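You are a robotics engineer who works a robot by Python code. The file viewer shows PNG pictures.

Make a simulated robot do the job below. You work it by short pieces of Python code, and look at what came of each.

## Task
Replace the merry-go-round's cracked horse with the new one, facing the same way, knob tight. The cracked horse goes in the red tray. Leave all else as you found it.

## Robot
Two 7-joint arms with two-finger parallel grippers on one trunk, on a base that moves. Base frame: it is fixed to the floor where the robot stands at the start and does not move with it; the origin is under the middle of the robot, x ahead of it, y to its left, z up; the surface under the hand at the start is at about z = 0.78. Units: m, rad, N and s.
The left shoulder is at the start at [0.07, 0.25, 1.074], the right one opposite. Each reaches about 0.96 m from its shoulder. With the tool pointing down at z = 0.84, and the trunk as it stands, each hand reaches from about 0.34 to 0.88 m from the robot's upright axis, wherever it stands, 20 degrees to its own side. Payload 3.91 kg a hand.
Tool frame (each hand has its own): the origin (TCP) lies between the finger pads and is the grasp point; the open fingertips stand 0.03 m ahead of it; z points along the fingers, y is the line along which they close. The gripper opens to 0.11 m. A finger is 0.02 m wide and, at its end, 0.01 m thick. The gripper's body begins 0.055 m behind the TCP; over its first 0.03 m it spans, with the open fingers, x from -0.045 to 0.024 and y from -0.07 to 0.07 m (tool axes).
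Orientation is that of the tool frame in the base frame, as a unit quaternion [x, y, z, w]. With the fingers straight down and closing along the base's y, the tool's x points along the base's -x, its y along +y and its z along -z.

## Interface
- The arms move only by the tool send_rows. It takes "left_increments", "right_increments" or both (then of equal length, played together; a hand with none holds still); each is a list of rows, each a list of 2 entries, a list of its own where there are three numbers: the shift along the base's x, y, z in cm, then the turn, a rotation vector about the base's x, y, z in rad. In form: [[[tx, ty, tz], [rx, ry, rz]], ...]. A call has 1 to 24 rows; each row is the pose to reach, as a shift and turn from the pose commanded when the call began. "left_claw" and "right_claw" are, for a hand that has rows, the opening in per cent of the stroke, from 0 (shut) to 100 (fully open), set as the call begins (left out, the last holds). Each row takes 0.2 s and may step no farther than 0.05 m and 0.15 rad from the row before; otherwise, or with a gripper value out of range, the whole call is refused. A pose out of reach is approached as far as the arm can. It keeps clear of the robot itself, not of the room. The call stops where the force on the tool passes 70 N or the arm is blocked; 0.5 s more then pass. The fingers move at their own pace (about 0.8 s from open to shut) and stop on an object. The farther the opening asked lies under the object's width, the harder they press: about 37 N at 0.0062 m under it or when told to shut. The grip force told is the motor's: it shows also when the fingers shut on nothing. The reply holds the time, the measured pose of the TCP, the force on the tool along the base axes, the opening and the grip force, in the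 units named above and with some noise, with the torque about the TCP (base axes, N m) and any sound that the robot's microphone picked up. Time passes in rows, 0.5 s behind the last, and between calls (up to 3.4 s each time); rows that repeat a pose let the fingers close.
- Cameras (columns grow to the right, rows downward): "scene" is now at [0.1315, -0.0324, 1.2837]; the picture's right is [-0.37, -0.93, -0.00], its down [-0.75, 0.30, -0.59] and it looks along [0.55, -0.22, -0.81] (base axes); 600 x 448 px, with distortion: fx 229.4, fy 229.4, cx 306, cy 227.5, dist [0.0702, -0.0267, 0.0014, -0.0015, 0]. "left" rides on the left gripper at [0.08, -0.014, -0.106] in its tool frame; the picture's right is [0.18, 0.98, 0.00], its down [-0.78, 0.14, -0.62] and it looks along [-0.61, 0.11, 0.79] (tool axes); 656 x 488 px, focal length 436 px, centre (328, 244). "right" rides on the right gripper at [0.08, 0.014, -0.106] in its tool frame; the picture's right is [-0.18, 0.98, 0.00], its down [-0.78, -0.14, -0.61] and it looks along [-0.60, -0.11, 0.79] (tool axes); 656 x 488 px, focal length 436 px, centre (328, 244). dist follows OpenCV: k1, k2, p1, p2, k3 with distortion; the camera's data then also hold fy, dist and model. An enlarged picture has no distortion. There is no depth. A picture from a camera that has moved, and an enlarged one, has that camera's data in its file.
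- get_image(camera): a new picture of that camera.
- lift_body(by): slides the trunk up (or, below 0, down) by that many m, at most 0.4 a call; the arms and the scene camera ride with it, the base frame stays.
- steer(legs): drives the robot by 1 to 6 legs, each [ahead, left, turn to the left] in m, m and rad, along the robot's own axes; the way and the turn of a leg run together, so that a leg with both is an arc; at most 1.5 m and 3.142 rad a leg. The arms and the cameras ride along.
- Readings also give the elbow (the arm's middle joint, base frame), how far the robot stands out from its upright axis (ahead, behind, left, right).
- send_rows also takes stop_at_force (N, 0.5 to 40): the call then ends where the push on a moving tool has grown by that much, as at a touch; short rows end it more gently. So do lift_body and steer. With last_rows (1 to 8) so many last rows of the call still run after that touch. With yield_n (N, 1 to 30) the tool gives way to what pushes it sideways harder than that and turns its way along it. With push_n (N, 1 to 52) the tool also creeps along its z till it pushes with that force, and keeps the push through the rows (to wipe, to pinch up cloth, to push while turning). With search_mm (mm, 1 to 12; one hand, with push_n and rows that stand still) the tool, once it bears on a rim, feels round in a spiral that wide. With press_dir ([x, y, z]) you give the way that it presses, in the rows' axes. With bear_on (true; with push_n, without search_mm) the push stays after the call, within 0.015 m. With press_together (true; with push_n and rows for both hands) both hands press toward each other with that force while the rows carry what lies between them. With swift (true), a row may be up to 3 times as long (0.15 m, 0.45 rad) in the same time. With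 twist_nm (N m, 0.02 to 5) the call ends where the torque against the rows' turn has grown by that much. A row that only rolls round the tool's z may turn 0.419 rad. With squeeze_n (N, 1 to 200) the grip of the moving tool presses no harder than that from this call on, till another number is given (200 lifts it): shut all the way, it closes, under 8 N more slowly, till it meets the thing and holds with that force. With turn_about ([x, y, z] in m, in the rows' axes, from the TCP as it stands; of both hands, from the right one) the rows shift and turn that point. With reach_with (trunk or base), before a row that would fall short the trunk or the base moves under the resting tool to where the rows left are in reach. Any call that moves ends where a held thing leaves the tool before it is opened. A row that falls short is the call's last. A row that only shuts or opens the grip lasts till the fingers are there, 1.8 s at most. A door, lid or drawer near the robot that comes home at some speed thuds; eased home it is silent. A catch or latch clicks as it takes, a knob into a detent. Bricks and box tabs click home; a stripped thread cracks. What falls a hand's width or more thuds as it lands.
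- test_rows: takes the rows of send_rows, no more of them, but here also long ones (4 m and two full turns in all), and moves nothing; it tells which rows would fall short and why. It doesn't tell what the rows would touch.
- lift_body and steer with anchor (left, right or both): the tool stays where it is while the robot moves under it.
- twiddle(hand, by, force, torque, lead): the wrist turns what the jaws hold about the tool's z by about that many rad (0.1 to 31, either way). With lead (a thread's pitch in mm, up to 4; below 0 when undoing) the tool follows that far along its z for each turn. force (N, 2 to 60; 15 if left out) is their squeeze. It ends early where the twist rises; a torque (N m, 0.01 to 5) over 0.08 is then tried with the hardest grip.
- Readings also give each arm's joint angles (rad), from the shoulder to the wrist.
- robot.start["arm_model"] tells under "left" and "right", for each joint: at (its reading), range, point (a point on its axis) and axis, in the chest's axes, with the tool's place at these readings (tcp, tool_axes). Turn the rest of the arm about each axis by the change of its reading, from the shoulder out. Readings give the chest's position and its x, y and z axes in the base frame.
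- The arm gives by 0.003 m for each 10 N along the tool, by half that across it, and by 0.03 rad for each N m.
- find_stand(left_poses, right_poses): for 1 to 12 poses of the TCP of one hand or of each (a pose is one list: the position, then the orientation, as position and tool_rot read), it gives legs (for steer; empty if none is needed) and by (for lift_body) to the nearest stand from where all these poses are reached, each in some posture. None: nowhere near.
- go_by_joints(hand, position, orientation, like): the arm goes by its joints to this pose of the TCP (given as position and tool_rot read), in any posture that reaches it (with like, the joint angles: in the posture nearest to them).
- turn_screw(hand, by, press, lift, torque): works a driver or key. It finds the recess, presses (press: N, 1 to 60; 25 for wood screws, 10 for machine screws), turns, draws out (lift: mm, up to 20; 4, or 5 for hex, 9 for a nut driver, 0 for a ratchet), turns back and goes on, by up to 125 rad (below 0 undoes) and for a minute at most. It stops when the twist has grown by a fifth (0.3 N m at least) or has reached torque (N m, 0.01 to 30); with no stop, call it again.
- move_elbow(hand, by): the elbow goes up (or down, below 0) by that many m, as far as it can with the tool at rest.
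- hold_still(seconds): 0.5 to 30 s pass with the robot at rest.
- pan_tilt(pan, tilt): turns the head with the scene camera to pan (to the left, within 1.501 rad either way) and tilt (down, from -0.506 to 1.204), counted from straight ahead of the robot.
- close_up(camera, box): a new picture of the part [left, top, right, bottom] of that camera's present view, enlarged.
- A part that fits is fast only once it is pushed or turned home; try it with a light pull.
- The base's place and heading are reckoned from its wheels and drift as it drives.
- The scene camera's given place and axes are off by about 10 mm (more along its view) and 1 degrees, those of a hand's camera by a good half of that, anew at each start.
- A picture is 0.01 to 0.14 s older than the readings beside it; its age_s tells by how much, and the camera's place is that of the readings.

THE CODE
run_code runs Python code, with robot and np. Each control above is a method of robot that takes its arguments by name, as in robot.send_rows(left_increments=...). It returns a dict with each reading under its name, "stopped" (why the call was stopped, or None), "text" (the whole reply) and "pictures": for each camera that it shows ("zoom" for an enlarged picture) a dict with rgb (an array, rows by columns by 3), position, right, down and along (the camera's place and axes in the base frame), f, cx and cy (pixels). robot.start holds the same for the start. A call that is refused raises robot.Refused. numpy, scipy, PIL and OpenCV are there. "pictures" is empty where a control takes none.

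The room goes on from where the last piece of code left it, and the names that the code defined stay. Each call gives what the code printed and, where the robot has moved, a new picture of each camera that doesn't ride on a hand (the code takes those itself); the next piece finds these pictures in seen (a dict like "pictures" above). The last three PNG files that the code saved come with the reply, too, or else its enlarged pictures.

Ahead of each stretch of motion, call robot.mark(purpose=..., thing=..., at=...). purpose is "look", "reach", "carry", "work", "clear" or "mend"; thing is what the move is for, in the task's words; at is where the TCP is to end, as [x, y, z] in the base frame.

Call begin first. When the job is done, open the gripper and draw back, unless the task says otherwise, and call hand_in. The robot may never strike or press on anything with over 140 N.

Request:
begin()

```text
The code runs in /workdir/runs/start0.
time: 0.0
left_position: [0.6341, 0.0227, 1.063]
left_tool_rot: [-0.001, 1.0, 0.0, -0.001]
left_force: [0.1, -0.1, 0.6]
left_torque: [0.0, 0.02, 0.02]
left_finger_gap: 0.1101
left_gripper_force: 0.0
left_joint angles: [1.611, 0.209, -1.133, 1.332, 1.497, -2.012, 1.115]
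left_elbow: [0.4649, 0.3161, 1.0996]
right_position: [0.3845, -0.4308, 1.0368]
right_tool_rot: [0.0, 1.0, 0.0, 0.0]
right_force: [0.9, -0.6, 0.3]
right_torque: [-0.05, -0.02, -0.01]
right_finger_gap: 0.1098
right_gripper_force: 0.0
right_joint angles: [1.176, 1.461, -0.665, 2.185, -1.295, 2.009, -2.375]
right_elbow: [0.1256, -0.6448, 1.0692]
trunk travel left (down, up): [-0.509, 0.431]
robot x, y, heading: [-0.0004, 0.0004, -0.002]
stands out: [0.688, 0.29, 0.397, 0.725]
chest position: [0.0045, -0.0008, 1.0743]
chest axes: [[1.0, 0.0, -0.0035], [0.0, 1.0, 0.0016], [0.0035, -0.0016, 1.0]]
head pan, tilt: [-0.375, 0.932]
at 0 s; pictures: scene
```

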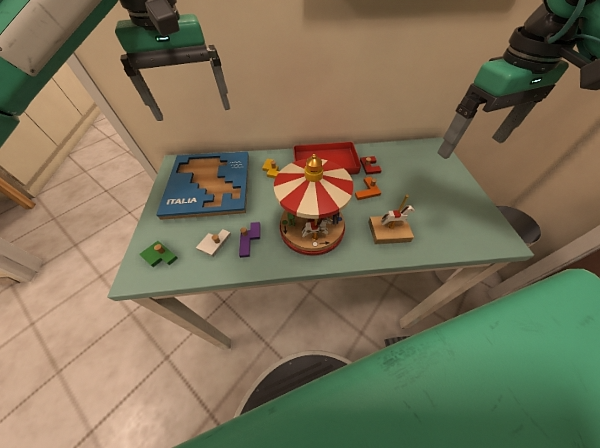

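```python
from PIL import Image
import cv2, json
print(robot.start.keys())
print(robot.start["arm_model"])
def save(p,name):
    Image.fromarray(p['rgb']).save(name)
r=robot.close_up(camera="scene", box=[260,135,370,265]); z1=r['pictures']['zoom']; save(z1,'z1.png'); print({k:v for k,v in z1.items() if k!='rgb'}, z1['rgb'].shape)
r=robot.close_up(camera="scene", box=[350,175,440,255]); z2=r['pictures']['zoom']; save(z2,'z2.png')
r=robot.close_up(camera="scene", box=[275,200,355,260]); z3=r['pictures']['zoom']; save(z3,'z3.png')
print(r['text'])
print({k:v for k,v in robot.start['pictures']['scene'].items() if k!='rgb'})
```

```text
dict_keys(['stopped', 'text', 'time', 'left_position', 'left_tool_rot', 'left_force', 'left_torque', 'left_finger_gap', 'left_gripper_force', 'left_joint angles', 'left_elbow', 'right_position', 'right_tool_rot', 'right_force', 'right_torque', 'right_finger_gap', 'right_gripper_force', 'right_joint angles', 'right_elbow', 'trunk travel left (down, up)', 'robot x, y, heading', 'stands out', 'chest position', 'chest axes', 'head pan, tilt', 'pictures', 'arm_model'])
{'left': {'at': [1.61076, 0.20944, -1.13254, 1.33151, 1.49714, -2.01219, 1.11457], 'range': [[-1.15192, 2.96706], [-0.40143, 2.56563], [-2.56563, 2.56563], [0.03491, 2.51327], [-2.86234, 2.86234], [-2.00713, 2.00713], [-3.00197, 3.00197]], 'point': [[0.0662, 0.1761, 0.0003], [0.0662, 0.2517, 0.0002], [0.1835, 0.2767, 0.0052], [0.4605, 0.3172, 0.0257], [0.5256, 0.2295, 0.0755], [0.6254, 0.0256, 0.184], [0.6257, 0.0255, 0.129]], 'axis': [[0.0, -1.0, 0.0016], [-0.0434, 0.0016, 0.9991], [-0.9772, -0.208, -0.0422], [0.1275, -0.4165, -0.9001], [-0.3965, 0.8105, -0.4312], [-0.8973, -0.4414, -0.0045], [-0.006, 0.002, 1.0]], 'slides': [False, False, False, False, False, False, False], 'tcp':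 [0.6265, 0.0252, -0.006], 'tool_axes': [[-1.0, -0.0009, -0.006], [-0.0009, 1.0, -0.002], [0.006, -0.002, -1.0]]}, 'right': {'at': [1.17688, 1.46067, -0.66567, 2.18463, -1.29591, 2.00887, -2.37609], 'range': [[-1.15192, 2.96706], [-0.40143, 2.56563], [-2.56563, 2.56563], [0.03491, 2.51327], [-2.86234, 2.86234], [-2.00713, 2.00713], [-3.00197, 3.00197]], 'point': [[0.0662, -0.1727, 0.0008], [0.0662, -0.2483, 0.001], [0.0784, -0.3675, -0.0039], [0.1242, -0.6445, -0.0053], [0.2129, -0.5855, 0.0503], [0.3764, -0.4273, 0.1577], [0.3768, -0.4275, 0.1027]], 'axis': [[0.0, -1.0, 0.0016], [-0.3805, -0.0015, -0.9248], [0.1017, -0.994, -0.0402], [-0.4879, -0.0851, 0.8687], [0.6501, 0.6287, 0.4267], [-0.6931, 0.7209, -0.0062], [0.0062, -0.0026, -1.0]], 'slides': [False, False, False, False, False, False, False], 'tcp': [0.3776, -0.4278, -0.0323], 'tool_axes': [[-1.0, -0.0002, -0.0062], [-0.0002, 1.0, -0.0026], [0.0062, -0.0026, -1.0]]}}
{'position': array([ 0.1315, -0.0324,  1.2837]), 'right': array([-3.668e-01, -9.303e-01, -2.000e-04]), 'down': array([-0.7491,  0.2954, -0.593 ]), 'along': array([ 0.5517, -0.2173, -0.8052]), 'f': 793.9, 'cx': 268.9, 'cy': 317.4, 'age_s': 0.025} (447, 600, 3)
7.46 times; it has an f, cx and cy of its own
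{'position': array([ 0.1315, -0.0324,  1.2837]), 'right': array([-3.668e-01, -9.303e-01, -2.000e-04]), 'down': array([-0.7491,  0.2954, -0.593 ]), 'along': array([ 0.5517, -0.2173, -0.8052]), 'f': 229.4, 'cx': 306.0, 'cy': 227.5, 'fy': 229.4, 'dist': array([ 0.0702, -0.0267,  0.0014, -0.0015,  0.    ]), 'model': 'radial', 'age_s': 0.025}
at 0 s; pictures: z1.png, z2.png, z3.png
```

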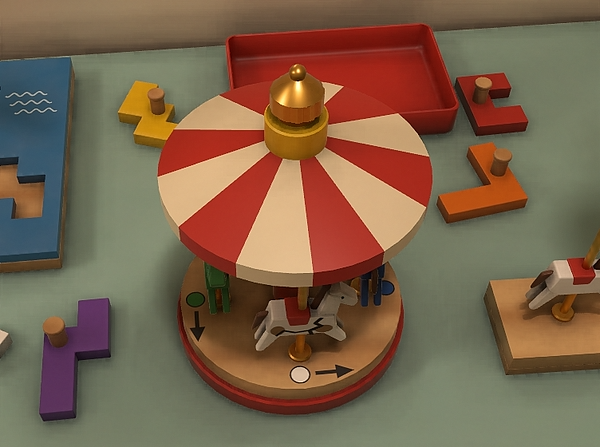

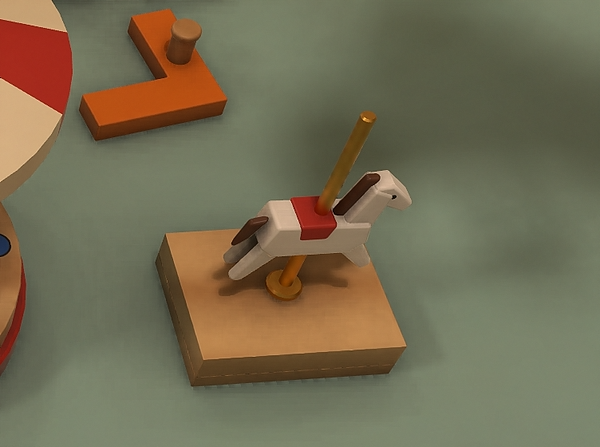

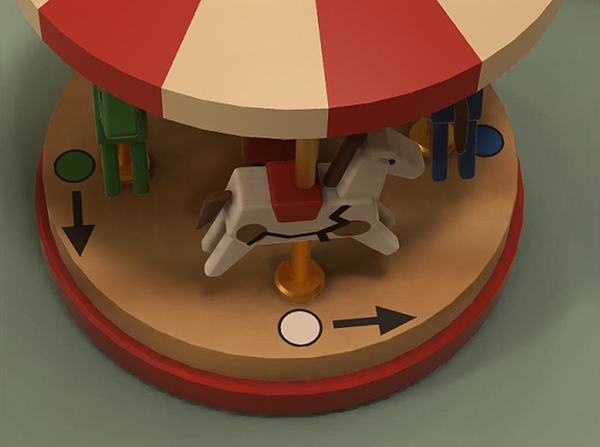

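```python
r=robot.close_up(camera="scene", box=[295,145,335,190]); z4=r['pictures']['zoom']; save(z4,'z4.png')
L0=robot.get_image(camera="left")['pictures']['left']; save(L0,'l0.png')
R0=robot.get_image(camera="right")['pictures']['right']; save(R0,'r0.png')
for p in (z4,L0,R0): print({k:v for k,v in p.items() if k!='rgb'})
```

```text
{'position': array([ 0.1315, -0.0324,  1.2837]), 'right': array([-3.668e-01, -9.303e-01, -2.000e-04]), 'down': array([-0.7491,  0.2954, -0.593 ]), 'along': array([ 0.5517, -0.2173, -0.8052]), 'f': 2306.6, 'cx': 209.5, 'cy': 823.4, 'age_s': 0.025}
{'position': array([0.5552, 0.0078, 1.1685]), 'right': array([-0.1795,  0.9837,  0.001 ]), 'down': array([0.7766, 0.141 , 0.614 ]), 'along': array([ 0.6038,  0.111 , -0.7893]), 'f': 436.2, 'cx': 328.0, 'cy': 244.0, 'age_s': 0.032}
{'position': array([ 0.3061, -0.4185,  1.1429]), 'right': array([1.758e-01, 9.844e-01, 1.000e-04]), 'down': array([ 0.7758, -0.1386,  0.6155]), 'along': array([ 0.6059, -0.1081, -0.7882]), 'f': 436.2, 'cx': 328.0, 'cy': 244.0, 'age_s': 0.042}
at 0 s; pictures: z4.png, l0.png, r0.png
```

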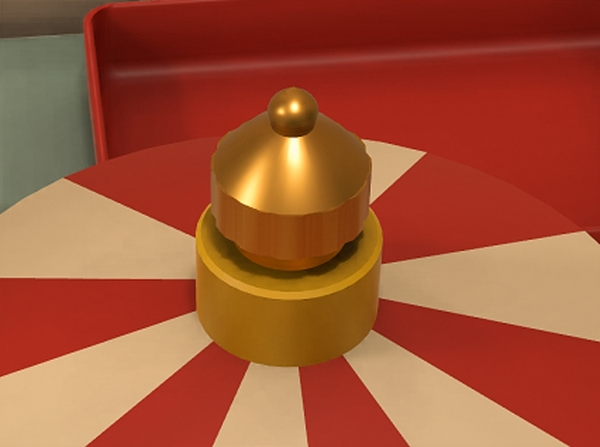

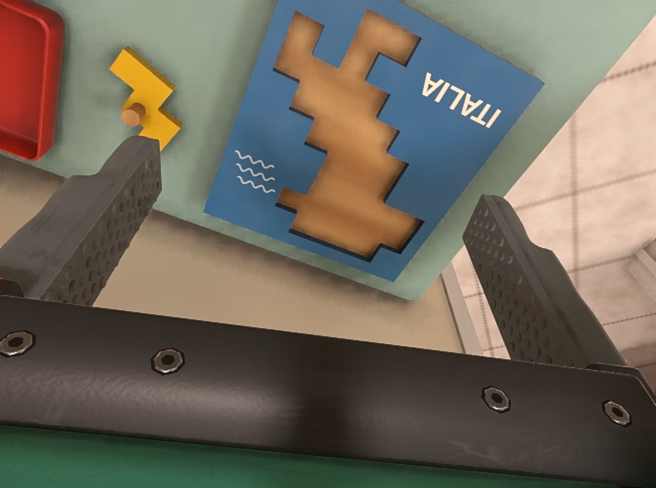

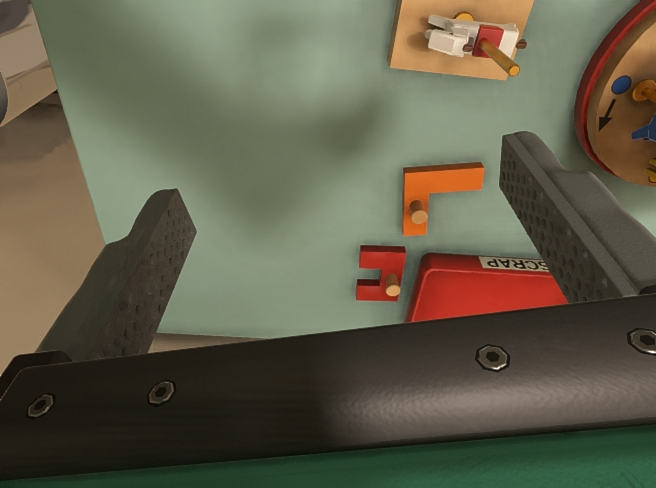

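```python
from scipy.spatial.transform import Rotation as Rot
from scipy.optimize import least_squares
np.set_printoptions(precision=4,suppress=True,linewidth=160)
S0=robot.start['pictures']['scene']
def ray(p,u,v):
    if p.get('dist') is not None:
        K=np.array([[p['f'],0,p['cx']],[0,p.get('fy',p['f']),p['cy']],[0,0,1]])
        x,y=cv2.undistortPoints(np.array([[[u,v]]],float),K,np.array(p['dist'],float))[0,0]
    else:
        x=(u-p['cx'])/p['f']; y=(v-p['cy'])/p['f']
    d=x*np.array(p['right'])+y*np.array(p['down'])+np.array(p['along'])
    return np.array(p['position']),d/np.linalg.norm(d)
def onz(p,u,v,z):
    o,d=ray(p,u,v); return o+d*(z-o[2])/d[2]
def proj(p,P):
    P=np.asarray(P,float)-np.array(p['position'])
    x=P@np.array(p['right']);y=P@np.array(p['down']);z=P@np.array(p['along'])
    x=x/z;y=y/z
    if p.get('dist') is not None:
        k1,k2,p1,p2,k3=p['dist']; r2=x*x+y*y; s=1+k1*r2+k2*r2*r2+k3*r2**3
        x,y=x*s+2*p1*x*y+p2*(r2+2*x*x), y*s+p1*(r2+2*y*y)+2*p2*x*y
    return np.stack([p['cx']+p['f']*x,p['cy']+p['f']*y],-1)
def tri(*obs):
    A=np.zeros((3,3));b=np.zeros(3);rs=[]
    for p,u,v in obs:
        o,d=ray(p,u,v);M=np.eye(3)-np.outer(d,d);A+=M;b+=M@o;rs.append((o,M))
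    P=np.linalg.solve(A,b)
    return P,[round(float(np.linalg.norm(M@(P-o))),4) for o,M in rs]
print('new pole top',tri((z2,368,117),(R0,514,70)))
print('orange peg top',tri((z2,185,29),(R0,420,217)))
print('red peg top',tri((z1,483,82),(R0,394,290)))
print('yellow peg top',tri((z1,155,93),(L0,131,117)))
print('block corner',tri((z2,365,234),(R0,390,67)))
print('orange corner',tri((z2,80,95),(R0,483,169)))
print('table corner far left',tri((S0,165,154),(L0,413,300)))
for n,(u,v) in dict(fl=(165,154),nl=(108,296),nr=(533,255),fr=(442,138)).items(): print(n,onz(S0,u,v,0.78))
r=robot.close_up(camera="right", box=[380,0,560,110]); z5=r['pictures']['zoom']; save(z5,'z5.png')
r=robot.close_up(camera="right", box=[500,0,656,200]); z6=r['pictures']['zoom']; save(z6,'z6.png')
r=robot.close_up(camera="scene", box=[100,110,540,310]); z7=r['pictures']['zoom']; save(z7,'z7.png')
```

```text
new pole top (array([ 0.3733, -0.3484,  0.9394]), [0.0058, 0.0058])
orange peg top (array([ 0.5123, -0.381 ,  0.8522]), [0.0026, 0.0026])
red peg top (array([ 0.5877, -0.4082,  0.858 ]), [0.0002, 0.0002])
yellow peg top (array([ 0.7291, -0.144 ,  0.8103]), [0.0126, 0.0126])
block corner (array([ 0.388 , -0.3956,  0.8378]), [0.0108, 0.0108])
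orange corner (array([ 0.4993, -0.3237,  0.83  ]), [0.0052, 0.0052])
table corner far left (array([0.8692, 0.1535, 0.8318]), [0.0058, 0.0058])
fl [0.9483 0.1678 0.78  ]
nl [0.463  0.2969 0.78  ]
nr [ 0.1988 -0.65    0.78  ]
fr [ 0.675 -0.788  0.78 ]
at 0 s; pictures: z5.png, z6.png, z7.png
```

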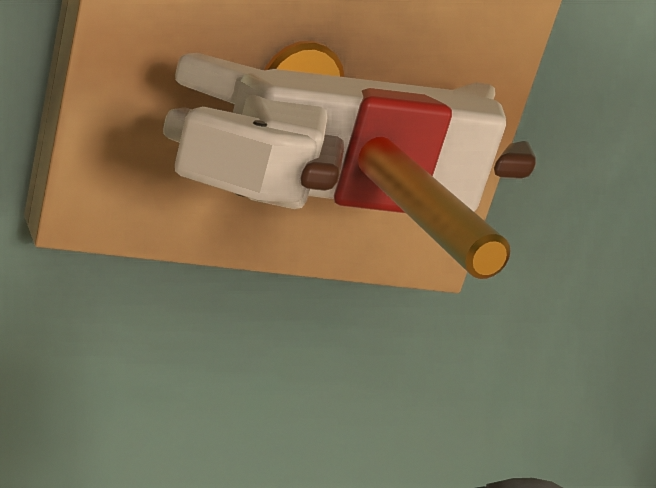

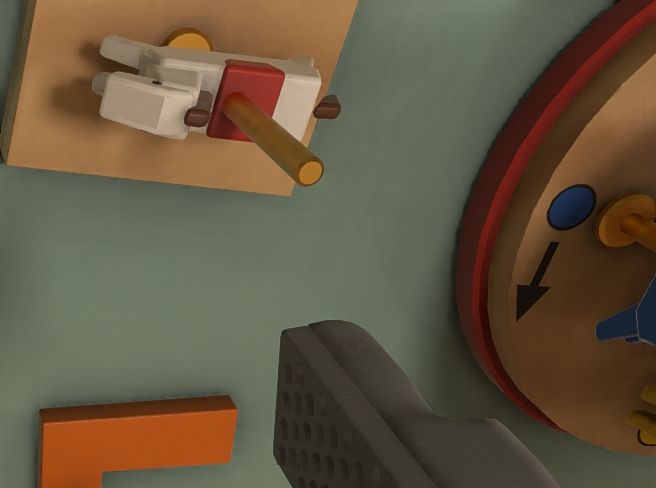

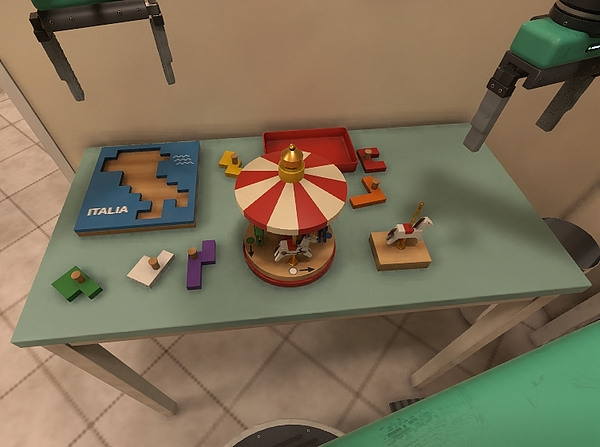

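```python
def zoom(cam,box,name):
    p=robot.close_up(camera=cam, box=[int(round(b)) for b in box])['pictures']['zoom']; save(p,name); p['cam']=cam; return p
zl=zoom('scene',[140,60,240,135],'a.png')
zr=zoom('scene',[430,95,530,170],'b.png')
zp=zoom('scene',[150,135,290,240],'c.png')
```

```text
at 0 s; pictures: a.png, b.png, c.png
```

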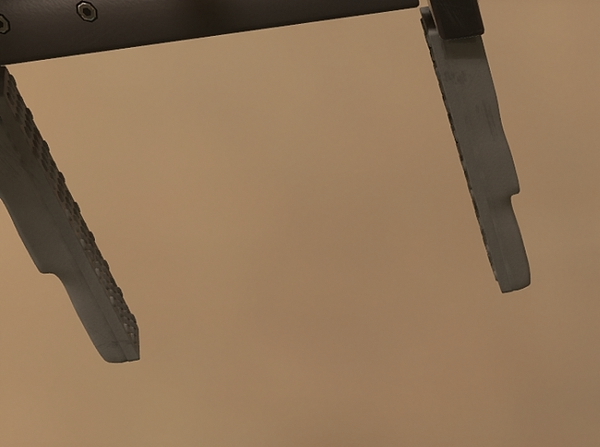

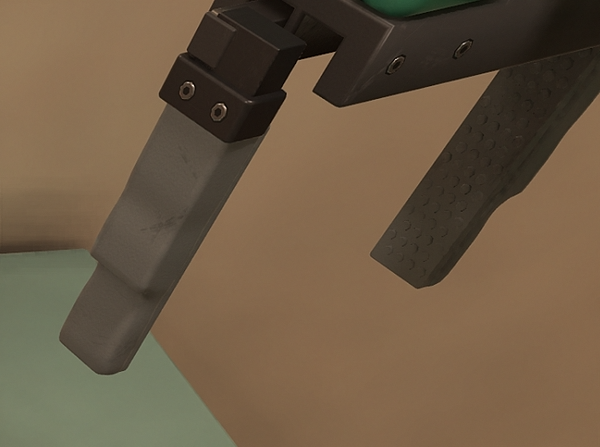

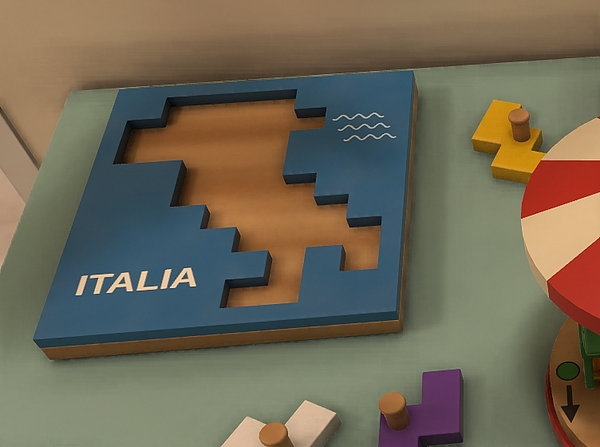

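```python
st=robot.start
def pose(r,h): return np.array(r[h+'_position']),Rot.from_quat(r[h+'_tool_rot'])
for h,z,c in (('left',zl,L0),('right',zr,R0)):
    p,R=pose(st,h)
    for sy in (1,-1):
        for sx in (1,-1):
            P=p+R.apply([0.008*sx,0.055*sy,0.03])
            print(h,sx,sy,proj(z,P),proj(c,P))
print(st['left_tool_rot'],st['right_tool_rot'])
zR1=zoom('right',[330,140,570,330],'a.png')
zL1=zoom('left',[0,0,300,224],'b.png')
zS1=zoom('scene',[325,135,415,205],'c.png')
```

```text
left 1 1 [102.1394 405.5125] [482.9501 192.9963]
left -1 1 [101.1334 380.3825] [466.5491 228.3521]
left 1 -1 [448.5066 338.9001] [170.919 142.716]
left -1 -1 [441.2145 316.2372] [172.7447 183.9692]
right 1 1 [ 16.2447 395.5393] [491.2869 138.723 ]
right -1 1 [-17.1593 365.3992] [488.9901 180.2374]
right 1 -1 [290.6362 316.5002] [178.477  188.9897]
right -1 -1 [253.744  289.4066] [194.5135 224.6266]
[-0.001, 1.0, 0.0, -0.001] [0.0, 1.0, 0.0, 0.0]
at 0 s; pictures: a.png, b.png, c.png
```

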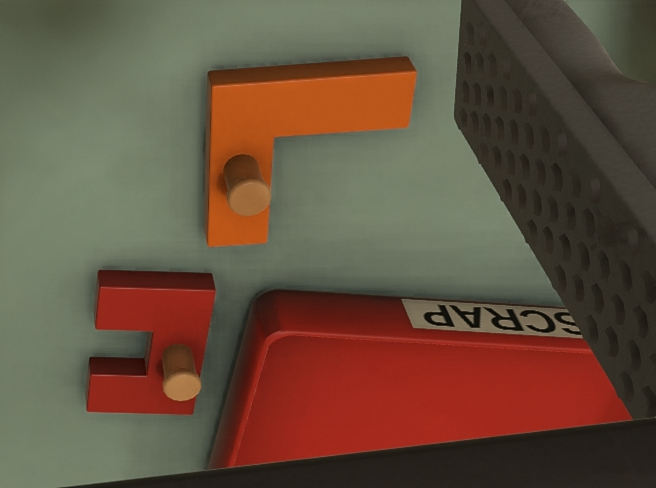

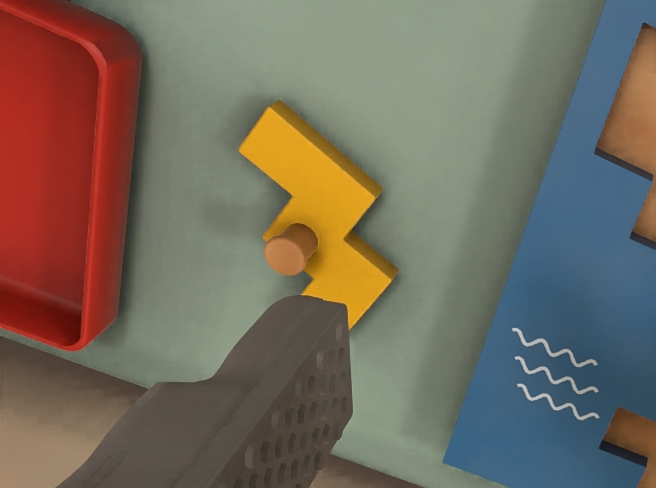

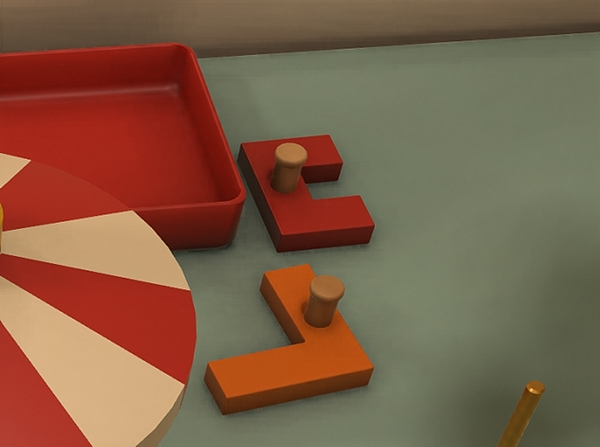

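```python
for p in (S0,z1,z2,z3,z4,z7): p['cam']='scene'
for p in (R0,z5,z6): p['cam']='right'
L0['cam']='left'
CAL={c:np.zeros(6) for c in ('scene','left','right')}
def cor(p,cal=None):
    c=(CAL if cal is None else cal)[p['cam']]
    M=np.stack([p['right'],p['down'],p['along']],1)
    M2=M@Rot.from_rotvec(c[3:6]).as_matrix()
    q=dict(p); q['position']=np.array(p['position'])+M@c[:3]; q['right'],q['down'],q['along']=M2.T
    return q
PTS={
'newtop':[(z2,368,117),(z5,489,258),(zS1,535,386)],
'opeg':[(zS1,327,286),(zR1,249,197)],
'rpeg':[(zS1,291,152),(zR1,182,386)],
'o1':[(zS1,207,363),(zR1,409,127)],
'o2':[(zS1,224,399),(zR1,417,70)],
'o3':[(zS1,373,368),(zR1,211,85)],
'o4':[(zS1,308,264),(zR1,208,246)],
'o5':[(zS1,263,272),(zR1,267,243)],
'r1':[(zS1,279,236),(zR1,215,289)],
'r2':[(zS1,375,226),(zR1,97,286)],
'r3':[(zS1,331,135),(zR1,87,411)],
'r4':[(zS1,241,143),(zR1,193,414)],
'blk':[(z2,165,233),(z5,461,292)],
'ypeg':[(zp,519,114),(zL1,286,255)],
'pz1':[(zp,414,71),(zL1,443,462)],
'pz2':[(zp,120,88),(L0,394,282)],
'pz3':[(zp,33,339),(L0,544,83)],
'tab':[(zp,69,91),(L0,413,301)],
'y1':[(zp,491,165),(zL1,270,108)],
'bluedot':[(z3,485,141),(z6,571,207)],
}
FING=[]  # (pic, hand pose, sx, sy, gap, u, v)
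pl=pose(st,'left');pr=pose(st,'right')
FING+=[(zl,pl,1,1,.11,139,359),(zl,pl,1,-1,.11,502,292),(zr,pr,1,-1,.11,417,288),(zr,pr,-1,-1,.11,370,254),(zr,pr,1,1,.11,127,369)]
FING+=[(L0,pl,1,1,.11,481,196),(L0,pl,-1,1,.11,462,236),(L0,pl,1,-1,.11,158.5,140),(L0,pl,-1,-1,.11,161,188)]
FING+=[(R0,pr,1,1,.11,503,135),(R0,pr,-1,1,.11,500,182),(R0,pr,1,-1,.11,178,190),(R0,pr,-1,-1,.11,196,232)]
def BA(verbose=True):
    names=list(PTS); cams=list(CAL)
    x0=np.concatenate([np.concatenate([CAL[c] for c in cams]),[0.009,0.03]]+[tri(*[(cor(p),u,v) for p,u,v in PTS[n]])[0] for n in names])
    def res(x):
        cal={c:x[6*i:6*i+6] for i,c in enumerate(cams)}; w,tz=x[18:20]; out=[]; cache={}
        def C(p):
            if id(p) not in cache: cache[id(p)]=cor(p,cal)
            return cache[id(p)]
        out+=list(cal['scene']/np.array([.01,.01,.02,.017,.017,.017]))
        for c in('left','right'): out+=list(cal[c]/np.array([.006,.006,.01,.01,.01,.01]))
        out+=[(w-0.009)/0.002,(tz-0.03)/0.0007]
        for p,(t,R),sx,sy,g,u,v in FING:
            out+=list((proj(C(p),t+R.apply([w*sx,g/2*sy,tz]))-[u,v])/p['f']/0.003)
        for i,n in enumerate(names):
            for p,u,v in PTS[n]: out+=list((proj(C(p),x[20+3*i:23+3*i])-[u,v])/p['f']/0.002)
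        return np.array(out)
    s=least_squares(res,x0,loss='soft_l1',x_scale=0.01)
    x=s.x; sd=np.sqrt(np.diag(np.linalg.inv(s.jac.T@s.jac)))
    for i,c in enumerate(cams): CAL[c]=x[6*i:6*i+6].copy(); print(c,CAL[c],sd[6*i:6*i+6])
    print('w,tz',x[18:20],'cost',s.cost,len(s.fun))
    XY={n:x[20+3*i:23+3*i] for i,n in enumerate(names)}
    if verbose:
        print('fing',s.fun[20:20+2*len(FING)].round(1))
        for i,n in enumerate(names): print(n,XY[n],sd[20+3*i:23+3*i],tri(*[(cor(p),u,v) for p,u,v in PTS[n]])[1])
    return XY
X=BA()
```

```text
scene [-0.0151 -0.001   0.0165 -0.0145 -0.0116 -0.0105] [0.0043 0.0034 0.0017 0.0074 0.0062 0.003 ]
left [ 0.0028 -0.002   0.0042 -0.0023 -0.0003 -0.0079] [0.0012 0.0014 0.0008 0.0083 0.0068 0.0042]
right [-0.0016 -0.0008  0.0053  0.0043 -0.0024  0.0051] [0.0016 0.0012 0.0009 0.0069 0.0093 0.0039]
w,tz [0.009  0.0299] cost 32.631326537124785 128
fing [ 0.4 -0.  -1.   0.  -0.   0.   0.4  0.5  0.4  0.   0.  -0.6  0.  -0.4 -0.1  0.6  0.1  0.2  0.1  0.3 -0.   1.3 -0.2 -0.3  0.3 -0.9]
newtop [ 0.3898 -0.3399  0.9113] [0.001  0.0009 0.0016] [0.0005, 0.0002, 0.0003]
opeg [ 0.5434 -0.3789  0.8093] [0.0029 0.0021 0.0038] [0.0003, 0.0003]
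rpeg [ 0.6318 -0.4107  0.809 ] [0.0043 0.0027 0.0046] [0.0005, 0.0005]
o1 [ 0.5369 -0.3184  0.7898] [0.0029 0.0019 0.0039] [0.0003, 0.0003]
o2 [ 0.5151 -0.3159  0.7884] [0.0026 0.0018 0.0037] [0.0001, 0.0001]
o3 [ 0.5077 -0.3868  0.789 ] [0.0026 0.0021 0.0038] [0.0001, 0.0001]
o4 [ 0.5772 -0.3934  0.7898] [0.0035 0.0025 0.0044] [0.0, 0.0]
o5 [ 0.58   -0.3708  0.7898] [0.0035 0.0023 0.0043] [0.0, 0.0]
r1 [ 0.6014 -0.3921  0.7874] [0.0039 0.0026 0.0047] [0.0002, 0.0002]
r2 [ 0.5904 -0.4385  0.7883] [0.004  0.003  0.0049] [0.0001, 0.0001]
r3 [ 0.6567 -0.4522  0.7908] [0.0053 0.0035 0.0055] [0.0, 0.0]
r4 [ 0.6682 -0.4069  0.7898] [0.0051 0.003  0.0053] [0.0001, 0.0001]
blk [ 0.4352 -0.3061  0.8012] [0.002  0.0016 0.0031] [0.0003, 0.0003]
ypeg [ 0.7284 -0.1292  0.8052] [0.004  0.0024 0.0052] [0.001, 0.001]
pz1 [ 0.8255 -0.0705  0.7914] [0.0066 0.0022 0.0066] [0.0006, 0.0006]
pz2 [0.8764 0.1455 0.7984] [0.0094 0.0044 0.0077] [0.0016, 0.0016]
pz3 [0.6377 0.2056 0.799 ] [0.0028 0.003  0.0038] [0.0003, 0.0003]
tab [0.9283 0.1901 0.7707] [0.012  0.0058 0.0093] [0.0008, 0.0008]
y1 [ 0.6725 -0.1285  0.8069] [0.0037 0.0034 0.0077] [0.0128, 0.0128]
bluedot [ 0.4502 -0.2258  0.8113] [0.0022 0.0016 0.0034] [0.0005, 0.0005]
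at 0 s; pictures: none, as the robot has not moved
```

```python
del PTS['y1']
X=BA(False)
def O(p,u,v,z): return onz(cor(p),u,v,z)
zp_=X['bluedot'][2]; print('blue dot',X['bluedot'],'newtop',X['newtop'],X['blk'])
for n,(u,v) in dict(white=(300,327),green=(74,165),blue=(485,141),arr0=(333,325),arr1=(416,317)).items(): print(n,O(z3,u,v,zp_))
def circ(P):
    P=np.array(P)[:,:2]; A=np.c_[2*P,np.ones(len(P))]; s=np.linalg.lstsq(A,(P**2).sum(1),rcond=None)[0]
    r=np.sqrt(s[2]+s[0]**2+s[1]**2); return s[:2],r,(np.linalg.norm(P-s[:2],axis=1)-r).round(4)
print('platform',circ([O(z3,u,v,zp_) for u,v in [(42,170),(60,240),(130,315),(280,358),(400,330),(490,245),(519,160)]]))
print('flange old',O(z3,300,277,zp_+0.004))
print('flange new',O(z2,284,284,X['blk'][2]+0.003))
for z in (0.91,0.92,0.93,0.94):
    print('roof',z,circ([O(z1,u,v,z) for u,v in [(158,177),(179,227),(236,263),(313,272),(384,251),(426,207),(429,157),(399,113),(343,88),(219,96),(175,130)]]))
def height_at(p,u,v,xy):
    o,d=ray(cor(p),u,v); t=((np.array(xy)-o[:2])@d[:2])/(d[:2]@d[:2]); P=o+t*d; return P
print('tray', [O(z1,u,v,0.805) for u,v in [(227,38),(429,25),(458,107)]])
for n,(u,v) in dict(fl=(165,154),nl=(108,296),nr=(533,255),fr=(442,138)).items(): print(n,O(S0,u,v,0.78))
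print('block',[O(z2,u,v,0.80) for u,v in [(165,233),(203,360),(407,346)]])
```

```text
scene [-0.0164 -0.002   0.0162 -0.0168 -0.0098 -0.0099] [0.0043 0.0035 0.0018 0.0076 0.0062 0.0031]
left [ 0.0031 -0.002   0.0041 -0.0022 -0.0023 -0.0093] [0.0012 0.0014 0.0008 0.0082 0.0069 0.0041]
right [-0.0015 -0.0004  0.0053  0.0066 -0.0028  0.0052] [0.0016 0.0012 0.0009 0.0072 0.0094 0.0039]
w,tz [0.009  0.0299] cost 8.259796658466222 124
blue dot [ 0.45   -0.2256  0.8109] newtop [ 0.3897 -0.3398  0.9111] [ 0.4349 -0.3059  0.8008]
white [ 0.4032 -0.1392  0.8109]
green [ 0.4891 -0.0921  0.8109]
blue [ 0.4492 -0.2255  0.8109]
arr0 [ 0.4001 -0.1492  0.8109]
arr1 [ 0.3936 -0.1748  0.8109]
platform (array([ 0.4701, -0.1582]), np.float64(0.08002400047369662), array([-0.0005,  0.    ,  0.0004,  0.0006, -0.0002, -0.0016,  0.0012]))
flange old [ 0.4182 -0.1452  0.8149]
flange new [ 0.3882 -0.3392  0.8038]
roof 0.91 (array([ 0.4941, -0.1694]), np.float64(0.08774040334888344), array([ 0.0006,  0.0005, -0.0001, -0.0007, -0.0003,  0.0001,  0.0003,  0.0013, -0.0014, -0.0003, -0.0001]))
roof 0.92 (array([ 0.4845, -0.1653]), np.float64(0.08531547585664624), array([ 0.0006,  0.0005, -0.0001, -0.0007, -0.0003,  0.0001,  0.0003,  0.0013, -0.0013, -0.0002, -0.0001]))
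roof 0.93 (array([ 0.475 , -0.1612]), np.float64(0.08289054836440785), array([ 0.0006,  0.0004, -0.0001, -0.0007, -0.0003,  0.0001,  0.0003,  0.0013, -0.0013, -0.0002, -0.0001]))
roof 0.94 (array([ 0.4654, -0.1571]), np.float64(0.08046562087216941), array([ 0.0005,  0.0004, -0.0001, -0.0006, -0.0002,  0.0001,  0.0002,  0.0012, -0.0012, -0.0002, -0.0001]))
tray [array([ 0.7815, -0.2167,  0.805 ]), array([ 0.7308, -0.4078,  0.805 ]), array([ 0.6134, -0.3758,  0.805 ])]
fl [0.9193 0.1849 0.78  ]
nl [0.4584 0.3072 0.78  ]
nr [ 0.2137 -0.6124  0.78  ]
fr [ 0.6667 -0.7279  0.78  ]
block [array([ 0.4349, -0.3064,  0.8   ]), array([ 0.3677, -0.2865,  0.8   ]), array([ 0.3424, -0.3734,  0.8   ])]
at 0 s; pictures: none, as the robot has not moved
```

```python
C0=np.array([0.4705,-0.1590])
c=cor(z4); o=c['position']
def wid(p,u1,u2,v,P):
    q=cor(p); return abs(u2-u1)/q['f']*((P-q['position'])@q['along'])
b=height_at(z4,293,112,C0); print('ball',b,wid(z4,267,319,112,b))
dirv=(C0-o[:2])/np.linalg.norm(C0-o[:2])
k=height_at(z4,291,172,C0); print('knob top ring',k,wid(z4,211,372,172,k))
rk=wid(z4,211,372,172,k)/2
print('knob front top/bot',height_at(z4,290,215,C0-dirv*rk),height_at(z4,290,259,C0-dirv*rk))
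k=height_at(z4,289,240,C0); print('collar',k,wid(z4,196,383,240,k)); rc=wid(z4,196,383,240,k)/2
print('collar front top/bot',height_at(z4,289,292,C0-dirv*(rc-0.001)),height_at(z4,289,367,C0-dirv*rc))
print('roof rim',height_at(z1,313,272,C0-dirv*0.0817),height_at(z1,313,286,C0-dirv*0.0817))
N=np.array([0.3893,-0.3396])
print('new: saddle',height_at(z2,324,209,N),'top',height_at(z2,368,117,N),'pole w',wid(z2,359,377,117,X['newtop']),wid(z5,468,510,258,X['newtop']))
print('flange w',wid(z2,266,302,284,np.r_[N,0.803]))
print('mane top',tri((cor(z2),374,177),(cor(z5),320,176)),'tail',tri((cor(z2),262,219),(cor(z5),505,165)),'nose',tri((cor(z2),408,200),(cor(z5),180,170)))
print('saddle corners',tri((cor(z2),291,198),(cor(z5),428,213)),tri((cor(z2),302,227),(cor(z5),450,108)),tri((cor(z2),336,225),(cor(z5),365,98)))
def Q(yaw,tilt=None):
    R=Rot.from_euler('z',yaw)*Rot.from_quat([0,1,0,0]); return R
for z in (0.99,1.06,1.12):
  for h in ('left','right'):
    p,R=pose(st,h)
    t=robot.test_rows(**{h+'_increments':[[list((np.r_[C0,z]-p)*100),[0,0,0]]]})
    print(h,z,t['text'])
```

```text
ball [ 0.4705 -0.159   1.0033] 0.00951026170465452
knob top ring [ 0.4705 -0.1589  0.9898] 0.030216454490426405
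knob front top/bot [ 0.4566 -0.1531  0.9922] [ 0.4565 -0.1533  0.9819]
collar [ 0.4705 -0.159   0.9735] 0.036169569800737385
collar front top/bot [ 0.4547 -0.1526  0.9756] [ 0.4536 -0.1526  0.9575]
roof rim [ 0.3903 -0.1375  0.9372] [ 0.39  -0.138  0.925]
new: saddle [ 0.3883 -0.3403  0.8563] top [ 0.3892 -0.3397  0.9109] pole w 0.006852196064248212 0.005808867796654592
flange w 0.01616071400744614
mane top (array([ 0.3847, -0.354 ,  0.8754]), [0.0004, 0.0004]) tail (array([ 0.3959, -0.317 ,  0.8512]), [0.0, 0.0]) nose (array([ 0.3816, -0.3733,  0.8591]), [0.003, 0.003])
saddle corners (array([ 0.3993, -0.3311,  0.8559]), [0.0007, 0.0007]) (array([ 0.3843, -0.3278,  0.8545]), [0.0001, 0.0001]) (array([ 0.3803, -0.3415,  0.8545]), [0.0, 0.0])
left 0.99 every row is in reach
right 0.99 every row is in reach
left 1.06 every row is in reach
right 1.06 every row is in reach
left 1.12 every row is in reach
right 1.12 every row is in reach
at 0 s; pictures: scene
```

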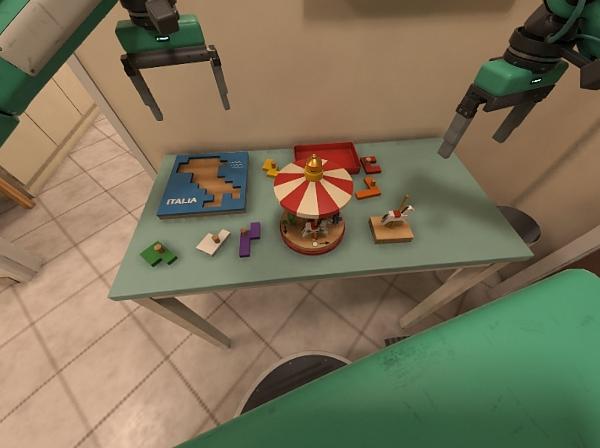

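```python
from scipy.interpolate import CubicSpline, PchipInterpolator
LAST=dict(st)
def upd(r):
    for k,v in r.items():
        if k not in('pictures',): LAST[k]=v
    return r
def show(r,hs=('left','right')):
    print('t',r.get('time'),'stopped:',r.get('stopped'))
    for h in hs:
        if h+'_position' in r:
            R=Rot.from_quat(r[h+'_tool_rot']); e=(R*Rot.from_quat([0,1,0,0]).inv()).as_euler('zyx')
            print(h,r[h+'_position'],'yaw,ry,rx',e,'F',r[h+'_force'],'T',r[h+'_torque'],'gap',r[h+'_finger_gap'],'gf',r[h+'_gripper_force'],'q',r[h+'_joint angles'])
    for l in r['text'].split('\n'):
        if not l.startswith(('left_','right_','time','trunk','robot x','stands','chest','head')): print('  |',l)
def rounded(pts,rad):
    pts=[np.array(p,float) for p in pts]; out=[pts[0]]
    for i in range(1,len(pts)-1):
        a,b,c=pts[i-1],pts[i],pts[i+1]; r=rad[i-1] if hasattr(rad,'__len__') else rad
        la=np.linalg.norm(a-b);lc=np.linalg.norm(c-b)
        p0=b+(a-b)/la*min(r,la*(1 if i==1 else .5)); p2=b+(c-b)/lc*min(r,lc*(1 if i==len(pts)-2 else .5))
        for t in np.linspace(0,1,15): out.append((1-t)**2*p0+2*t*(1-t)*b+t*t*p2)
    out.append(pts[-1]); return np.array(out)
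def mkrows(h,wps,R1=None,n=None,v=0.16,rad=0.04,rot_span=(0,1)):
    p0,R0_=pose(LAST,h)
    P=rounded([p0]+list(wps),rad); s=np.r_[0,np.cumsum(np.linalg.norm(np.diff(P,axis=0),axis=1))]; L=s[-1]
    rv=np.zeros(3) if R1 is None else (R1*R0_.inv()).as_rotvec()
    if n is None: n=int(min(24,max(2,np.ceil(L/v/0.2*1.57),np.ceil(np.linalg.norm(rv)/(rot_span[1]-rot_span[0])/0.13*1.57))))
    rows=[]
    for i in range(1,n+1):
        u=(1-np.cos(np.pi*i/n))/2
        q=np.array([np.interp(u*L,s,P[:,k]) for k in range(3)])
        w=np.clip((u-rot_span[0])/(rot_span[1]-rot_span[0]),0,1)
        rows.append([[float(x) for x in (q-p0)*100],[float(x) for x in rv*w]])
    return rows
def go(h,wps,R1=None,claw=None,n=None,v=0.16,rad=0.04,rot_span=(0,1),**kw):
    a={h+'_increments':mkrows(h,wps,R1,n,v,rad,rot_span)}
    if claw is not None: a[h+'_claw']=claw
    r=upd(robot.send_rows(**a,**kw)); show(r,(h,)); return r
def pic(cam,name):
    p=robot.get_image(camera=cam)['pictures'][cam]; p['cam']=cam; save(p,name); return p
YL=-0.8
tgt=[0.4705,-0.159,1.058]
rows=mkrows('left',[tgt],Q(YL)); print(robot.test_rows(left_increments=rows)['text'])
robot.mark(purpose='reach',thing='knob',at=[0.4705,-0.159,1.009])
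r=go('left',[tgt],Q(YL),claw=52)
pl1=pose(LAST,'left'); g1=LAST['left_finger_gap']
L1=pic('left','a.png')
u,v=proj(cor(L1),[0.4705,-0.159,0.99]); zL2=zoom('left',[u-90,v-68,u+90,v+68],'b.png')
zS2=zoom('scene',[265,115,365,190],'c.png')
```

```text
every row is in reach
t 3.5 stopped: None
left [0.4691, -0.1579, 1.0599] yaw,ry,rx [-0.7974 -0.0016  0.0037] F [0.5, -1.1, -0.8] T [0.01, 0.01, 0.0] gap 0.0572 gf 0.0 q [1.808, -0.063, -1.367, 1.491, 1.792, -1.775, 0.803]
  | left joints allow a turn about the tool's z of: [3.665, -2.269]
at 4 s; pictures: scene, a.png, b.png, c.png
```

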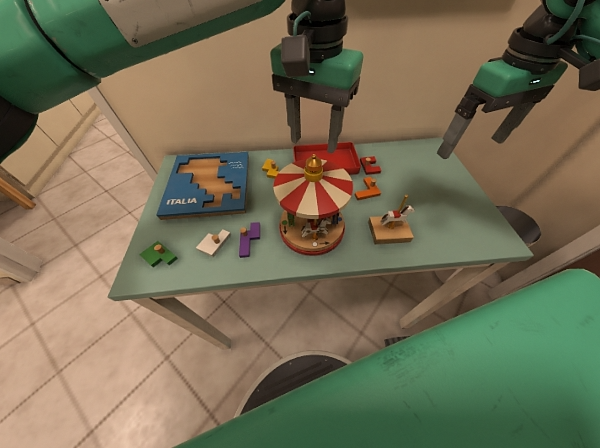

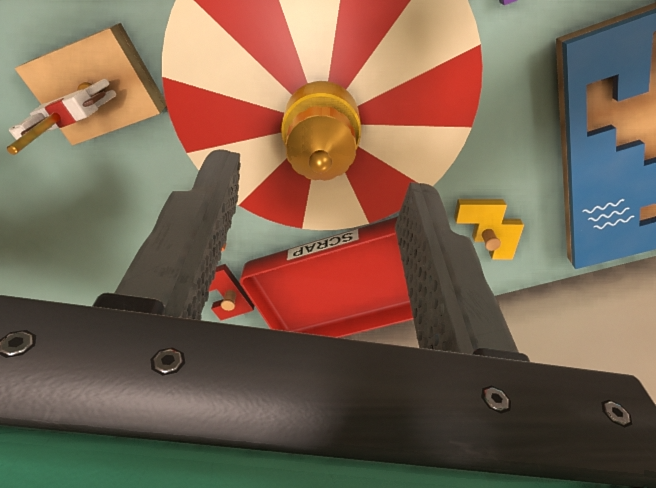

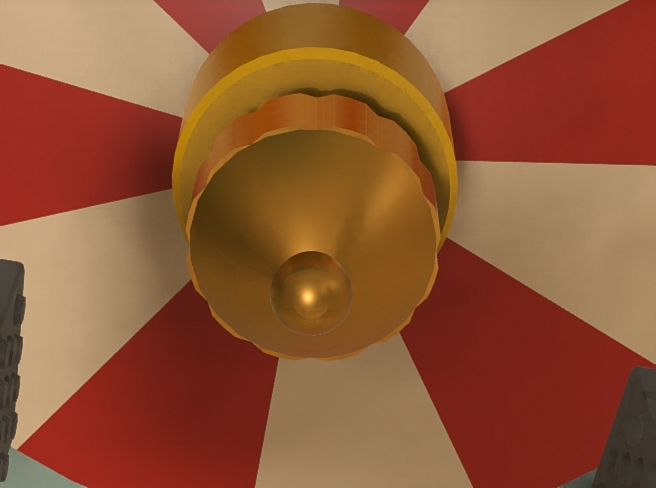

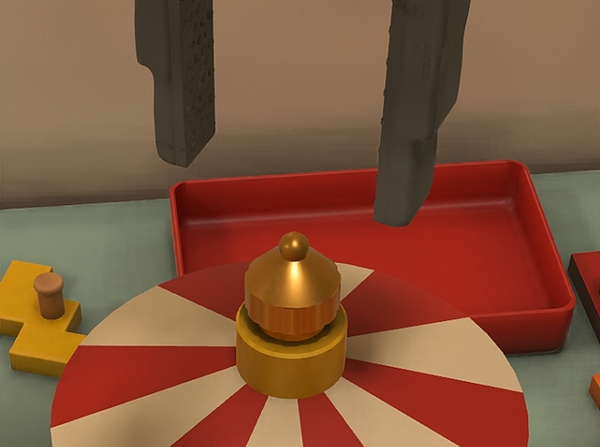

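```python
print(zS2['position'],zS2['along'],S0['position'],S0['along'])
FING+=[(zS2,pl1,1,1,g1,187,167),(zS2,pl1,-1,1,g1,215,134),(zS2,pl1,1,-1,g1,374,221)]
FING+=[(L1,pl1,1,1,g1,410,183),(L1,pl1,-1,1,g1,396,225),(L1,pl1,1,-1,g1,240,154),(L1,pl1,-1,-1,g1,238,200)]
PTS['ball']=[(z4,293,112),(zS2,293,247),(zL2,312,293)]
PTS['newtop'].append((L1,12.5,150))
PTS['ypeg'].append((L1,492,244))
PTS['rpeg'].append((L1,227.5,305))
PTS['pz1'].append((L1,576,268))
PTS['blk'].append((L1,73,145))
PTS['blk2']=[(z2,203,360),(L1,110,27)]
PTS['blk3']=[(z2,407,346),(L1,16,68)]
for n in ('blk','blk2','blk3'): print(n,tri(*[(cor(p),u,v) for p,u,v in PTS[n]]))
print(proj(cor(L1),X['blk']))
for (u,v) in [(158,177),(179,227),(236,263),(313,272),(384,251),(426,207),(429,157),(399,113),(343,88),(219,96),(175,130)]:
    print((u,v),proj(cor(L1),O(z1,u,v,0.935)))
```

```text
[ 0.131  -0.033   1.2846] [ 0.552  -0.217  -0.8051] [ 0.1315 -0.0324  1.2837] [ 0.5517 -0.2173 -0.8052]
blk (array([ 0.4138, -0.3165,  0.8518]), [0.0355, 0.0069, 0.0312])
blk2 (array([ 0.3691, -0.2896,  0.7974]), [0.0014, 0.0014])
blk3 (array([ 0.3444, -0.3783,  0.7958]), [0.0014, 0.0014])
[161.5274 108.6199]
(158, 177) [484.1462  44.0358]
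(179, 227) [445.4705 -41.3973]
(236, 263) [359.068  -91.6897]
(313, 272) [257.7297 -78.9858]
(384, 251) [186.1651 -12.6149]
(426, 207) [166.1375  75.0763]
(429, 157) [189.8299 150.5157]
(399, 113) [239.7701 203.3214]
(343, 88) [304.4365 223.9029]
(219, 96) [430.717  186.6894]
(175, 130) [473.0044 126.169 ]
at 4 s; pictures: none, as the robot has not moved
```

```python
PTS['blk'][-1]=(L1,160,112)
PTS['rf1']=[(z1,158,177),(L1,481,45)]
PTS['rf2']=[(z1,426,207),(L1,163,77),(zS1,184,384)]
PTS['rf3']=[(zS2,521,391),(L1,186,154),(zS1,190,291)]
PTS['rf4']=[(zS2,470,318),(L1,239,207),(zS1,133,210)]
PTS['rf5']=[(zS2,376,271),(L1,303,229),(zS1,32,159)]
PTS['rf6']=[(zS2,79,345),(L1,471,127)]
X=BA()
B=X['ball'][:2]
for nm,pts,zs in (('knob top',[(189,232),(232,147),(317,128),(402,162),(439,245),(400,330),(310,360),(222,322)],(0.990,0.992,0.994)),('collar top',[(173,185),(200,100),(315,47),(420,92),(458,175)],(0.972,0.974,0.976))):
    for z in zs: print(nm,z,circ([O(zL2,u,v,z) for u,v in pts])[:2])
dirv=(B-cor(z4)['position'][:2]);dirv/=np.linalg.norm(dirv)
print('knob front top/bot',height_at(z4,290,215,B-dirv*.015),height_at(z4,290,259,B-dirv*.015))
print('collar front top/bot',height_at(z4,289,292,B-dirv*(0.017)),height_at(z4,289,367,B-dirv*.018))
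```

```text
scene [-0.014  -0.0029  0.0163 -0.0182 -0.0126 -0.011 ] [0.0015 0.0023 0.0012 0.0048 0.0027 0.0022]
left [ 0.0029  0.0003  0.0048  0.0111 -0.0003 -0.0073] [0.0006 0.0008 0.0008 0.0043 0.0034 0.0021]
right [-0.0016 -0.0004  0.0053  0.0065 -0.0026  0.005 ] [0.0013 0.001  0.0008 0.0052 0.0076 0.0037]
w,tz [0.009 0.03 ] cost 19.121774037291278 194
fing [-0.1  0.1 -1.5 -0.  -0.1  0.3  0.4  0.7  0.1  0.4 -0.1 -1.3  0.  -0.7 -0.7 -0.4 -0.6 -0.4  0.   0.3 -0.1  1.3 -0.2 -0.2  0.4 -0.9  0.3 -0.1  0.  -0.1 -0.8
 -0.5 -0.5  0.6 -0.7  0.5  2.5  1.1  1.5  0.6]
newtop [ 0.3894 -0.3401  0.9119] [0.0007 0.0007 0.0012] [0.0004, 0.0001, 0.0003, 0.0001]
opeg [ 0.5428 -0.3789  0.8091] [0.0025 0.0017 0.0033] [0.0003, 0.0003]
rpeg [ 0.6314 -0.4108  0.8089] [0.003  0.0023 0.0034] [0.0003, 0.0007, 0.0007]
o1 [ 0.5362 -0.3184  0.7897] [0.0024 0.0016 0.0034] [0.0003, 0.0003]
o2 [ 0.5145 -0.3159  0.7884] [0.0022 0.0016 0.0033] [0.0001, 0.0001]
o3 [ 0.507  -0.3868  0.7889] [0.0022 0.0018 0.0034] [0.0001, 0.0001]
o4 [ 0.5767 -0.3933  0.7895] [0.003  0.002  0.0038] [0.0001, 0.0001]
o5 [ 0.5794 -0.3708  0.7894] [0.003  0.0019 0.0037] [0.0, 0.0]
r1 [ 0.6009 -0.392   0.7869] [0.0034 0.0021 0.004 ] [0.0001, 0.0001]
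r2 [ 0.5899 -0.4385  0.7878] [0.0034 0.0025 0.0041] [0.0001, 0.0001]
r3 [ 0.6563 -0.4522  0.79  ] [0.0045 0.0029 0.0046] [0.0001, 0.0001]
r4 [ 0.6677 -0.4069  0.789 ] [0.0044 0.0025 0.0044] [0.0001, 0.0001]
blk [ 0.4345 -0.3061  0.8015] [0.0013 0.0013 0.0024] [0.0002, 0.0003, 0.0002]
ypeg [ 0.7257 -0.1298  0.8045] [0.0023 0.0013 0.0029] [0.0012, 0.0013, 0.0007]
pz1 [ 0.816  -0.0686  0.7978] [0.0033 0.0014 0.0032] [0.0015, 0.0005, 0.001]
pz2 [0.8667 0.1424 0.8031] [0.0057 0.0023 0.0055] [0.0009, 0.0009]
pz3 [0.6345 0.2041 0.8011] [0.0016 0.0017 0.003 ] [0.0005, 0.0005]
tab [0.9156 0.1853 0.777 ] [0.0073 0.0032 0.0066] [0.0019, 0.0019]
bluedot [ 0.4496 -0.2261  0.8117] [0.0017 0.0013 0.0029] [0.0005, 0.0005]
ball [ 0.469  -0.1594  1.0046] [0.0009 0.0006 0.0017] [0.0001, 0.0002, 0.0001]
blk2 [ 0.3676 -0.287   0.8007] [0.0011 0.0016 0.003 ] [0.0, 0.0]
blk3 [ 0.3432 -0.3749  0.7987] [0.0012 0.0022 0.0031] [0.0002, 0.0002]
rf1 [ 0.4904 -0.0806  0.9362] [0.0011 0.0006 0.0023] [0.0, 0.0]
rf2 [ 0.4123 -0.2181  0.9363] [0.0006 0.0009 0.0017] [0.0001, 0.0001, 0.0002]
rf3 [ 0.4486 -0.239   0.9369] [0.0009 0.0012 0.002 ] [0.0006, 0.0007, 0.0004]
rf4 [ 0.4934 -0.2407  0.9334] [0.0013 0.0013 0.0022] [0.0003, 0.0002, 0.0003]
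rf5 [ 0.529  -0.218   0.9345] [0.0019 0.0014 0.0027] [0.0005, 0.0003, 0.0004]
rf6 [ 0.5259 -0.1015  0.937 ] [0.0017 0.0006 0.0027] [0.0003, 0.0003]
knob top 0.99 (array([ 0.4702, -0.1604]), np.float64(0.014998681212534134))
knob top 0.992 (array([ 0.4694, -0.1598]), np.float64(0.014824952366611728))
knob top 0.994 (array([ 0.4687, -0.1593]), np.float64(0.014651223520680219))
collar top 0.972 (array([ 0.4704, -0.1606]), np.float64(0.01828488938812537))
collar top 0.974 (array([ 0.4698, -0.1601]), np.float64(0.01809309090115843))
collar top 0.976 (array([ 0.4691, -0.1596]), np.float64(0.017901292414178174))
knob front top/bot [ 0.4552 -0.1536  0.9936] [ 0.4551 -0.1539  0.9833]
collar front top/bot [ 0.4532 -0.1531  0.9771] [ 0.4521 -0.1531  0.959 ]
at 4 s; pictures: none, as the robot has not moved
```

```python
K=np.array([0.4692,-0.1596])
robot.mark(purpose='reach',thing='knob',at=[*K,1.010])
r=go('left',[[*K,1.0105]],Q(YL),claw=38,n=6)
pl2=pose(LAST,'left'); g2=LAST['left_finger_gap']
L2=pic('left','a.png')
u,v=proj(cor(L2),[*K,0.99]); zL3=zoom('left',[u-130,v-100,u+130,v+100],'b.png')
zS3=zoom('scene',[285,140,345,190],'c.png')
print(proj(cor(zL3),X['ball']),proj(cor(zS3),X['ball']))
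```

```text
t 5.0 stopped: None
left [0.4699, -0.16, 1.0103] yaw,ry,rx [-0.8074  0.0052 -0.0021] F [-0.1, -0.2, 0.0] T [0.02, 0.02, 0.02] gap 0.042 gf 0.1 q [1.747, -0.052, -1.428, 1.534, 1.745, -1.703, 0.805]
  | left joints allow a turn about the tool's z of: [3.665, -2.269]
[326.4325 305.0373] [290.4131 146.078 ]
at 5 s; pictures: scene, a.png, b.png, c.png
```

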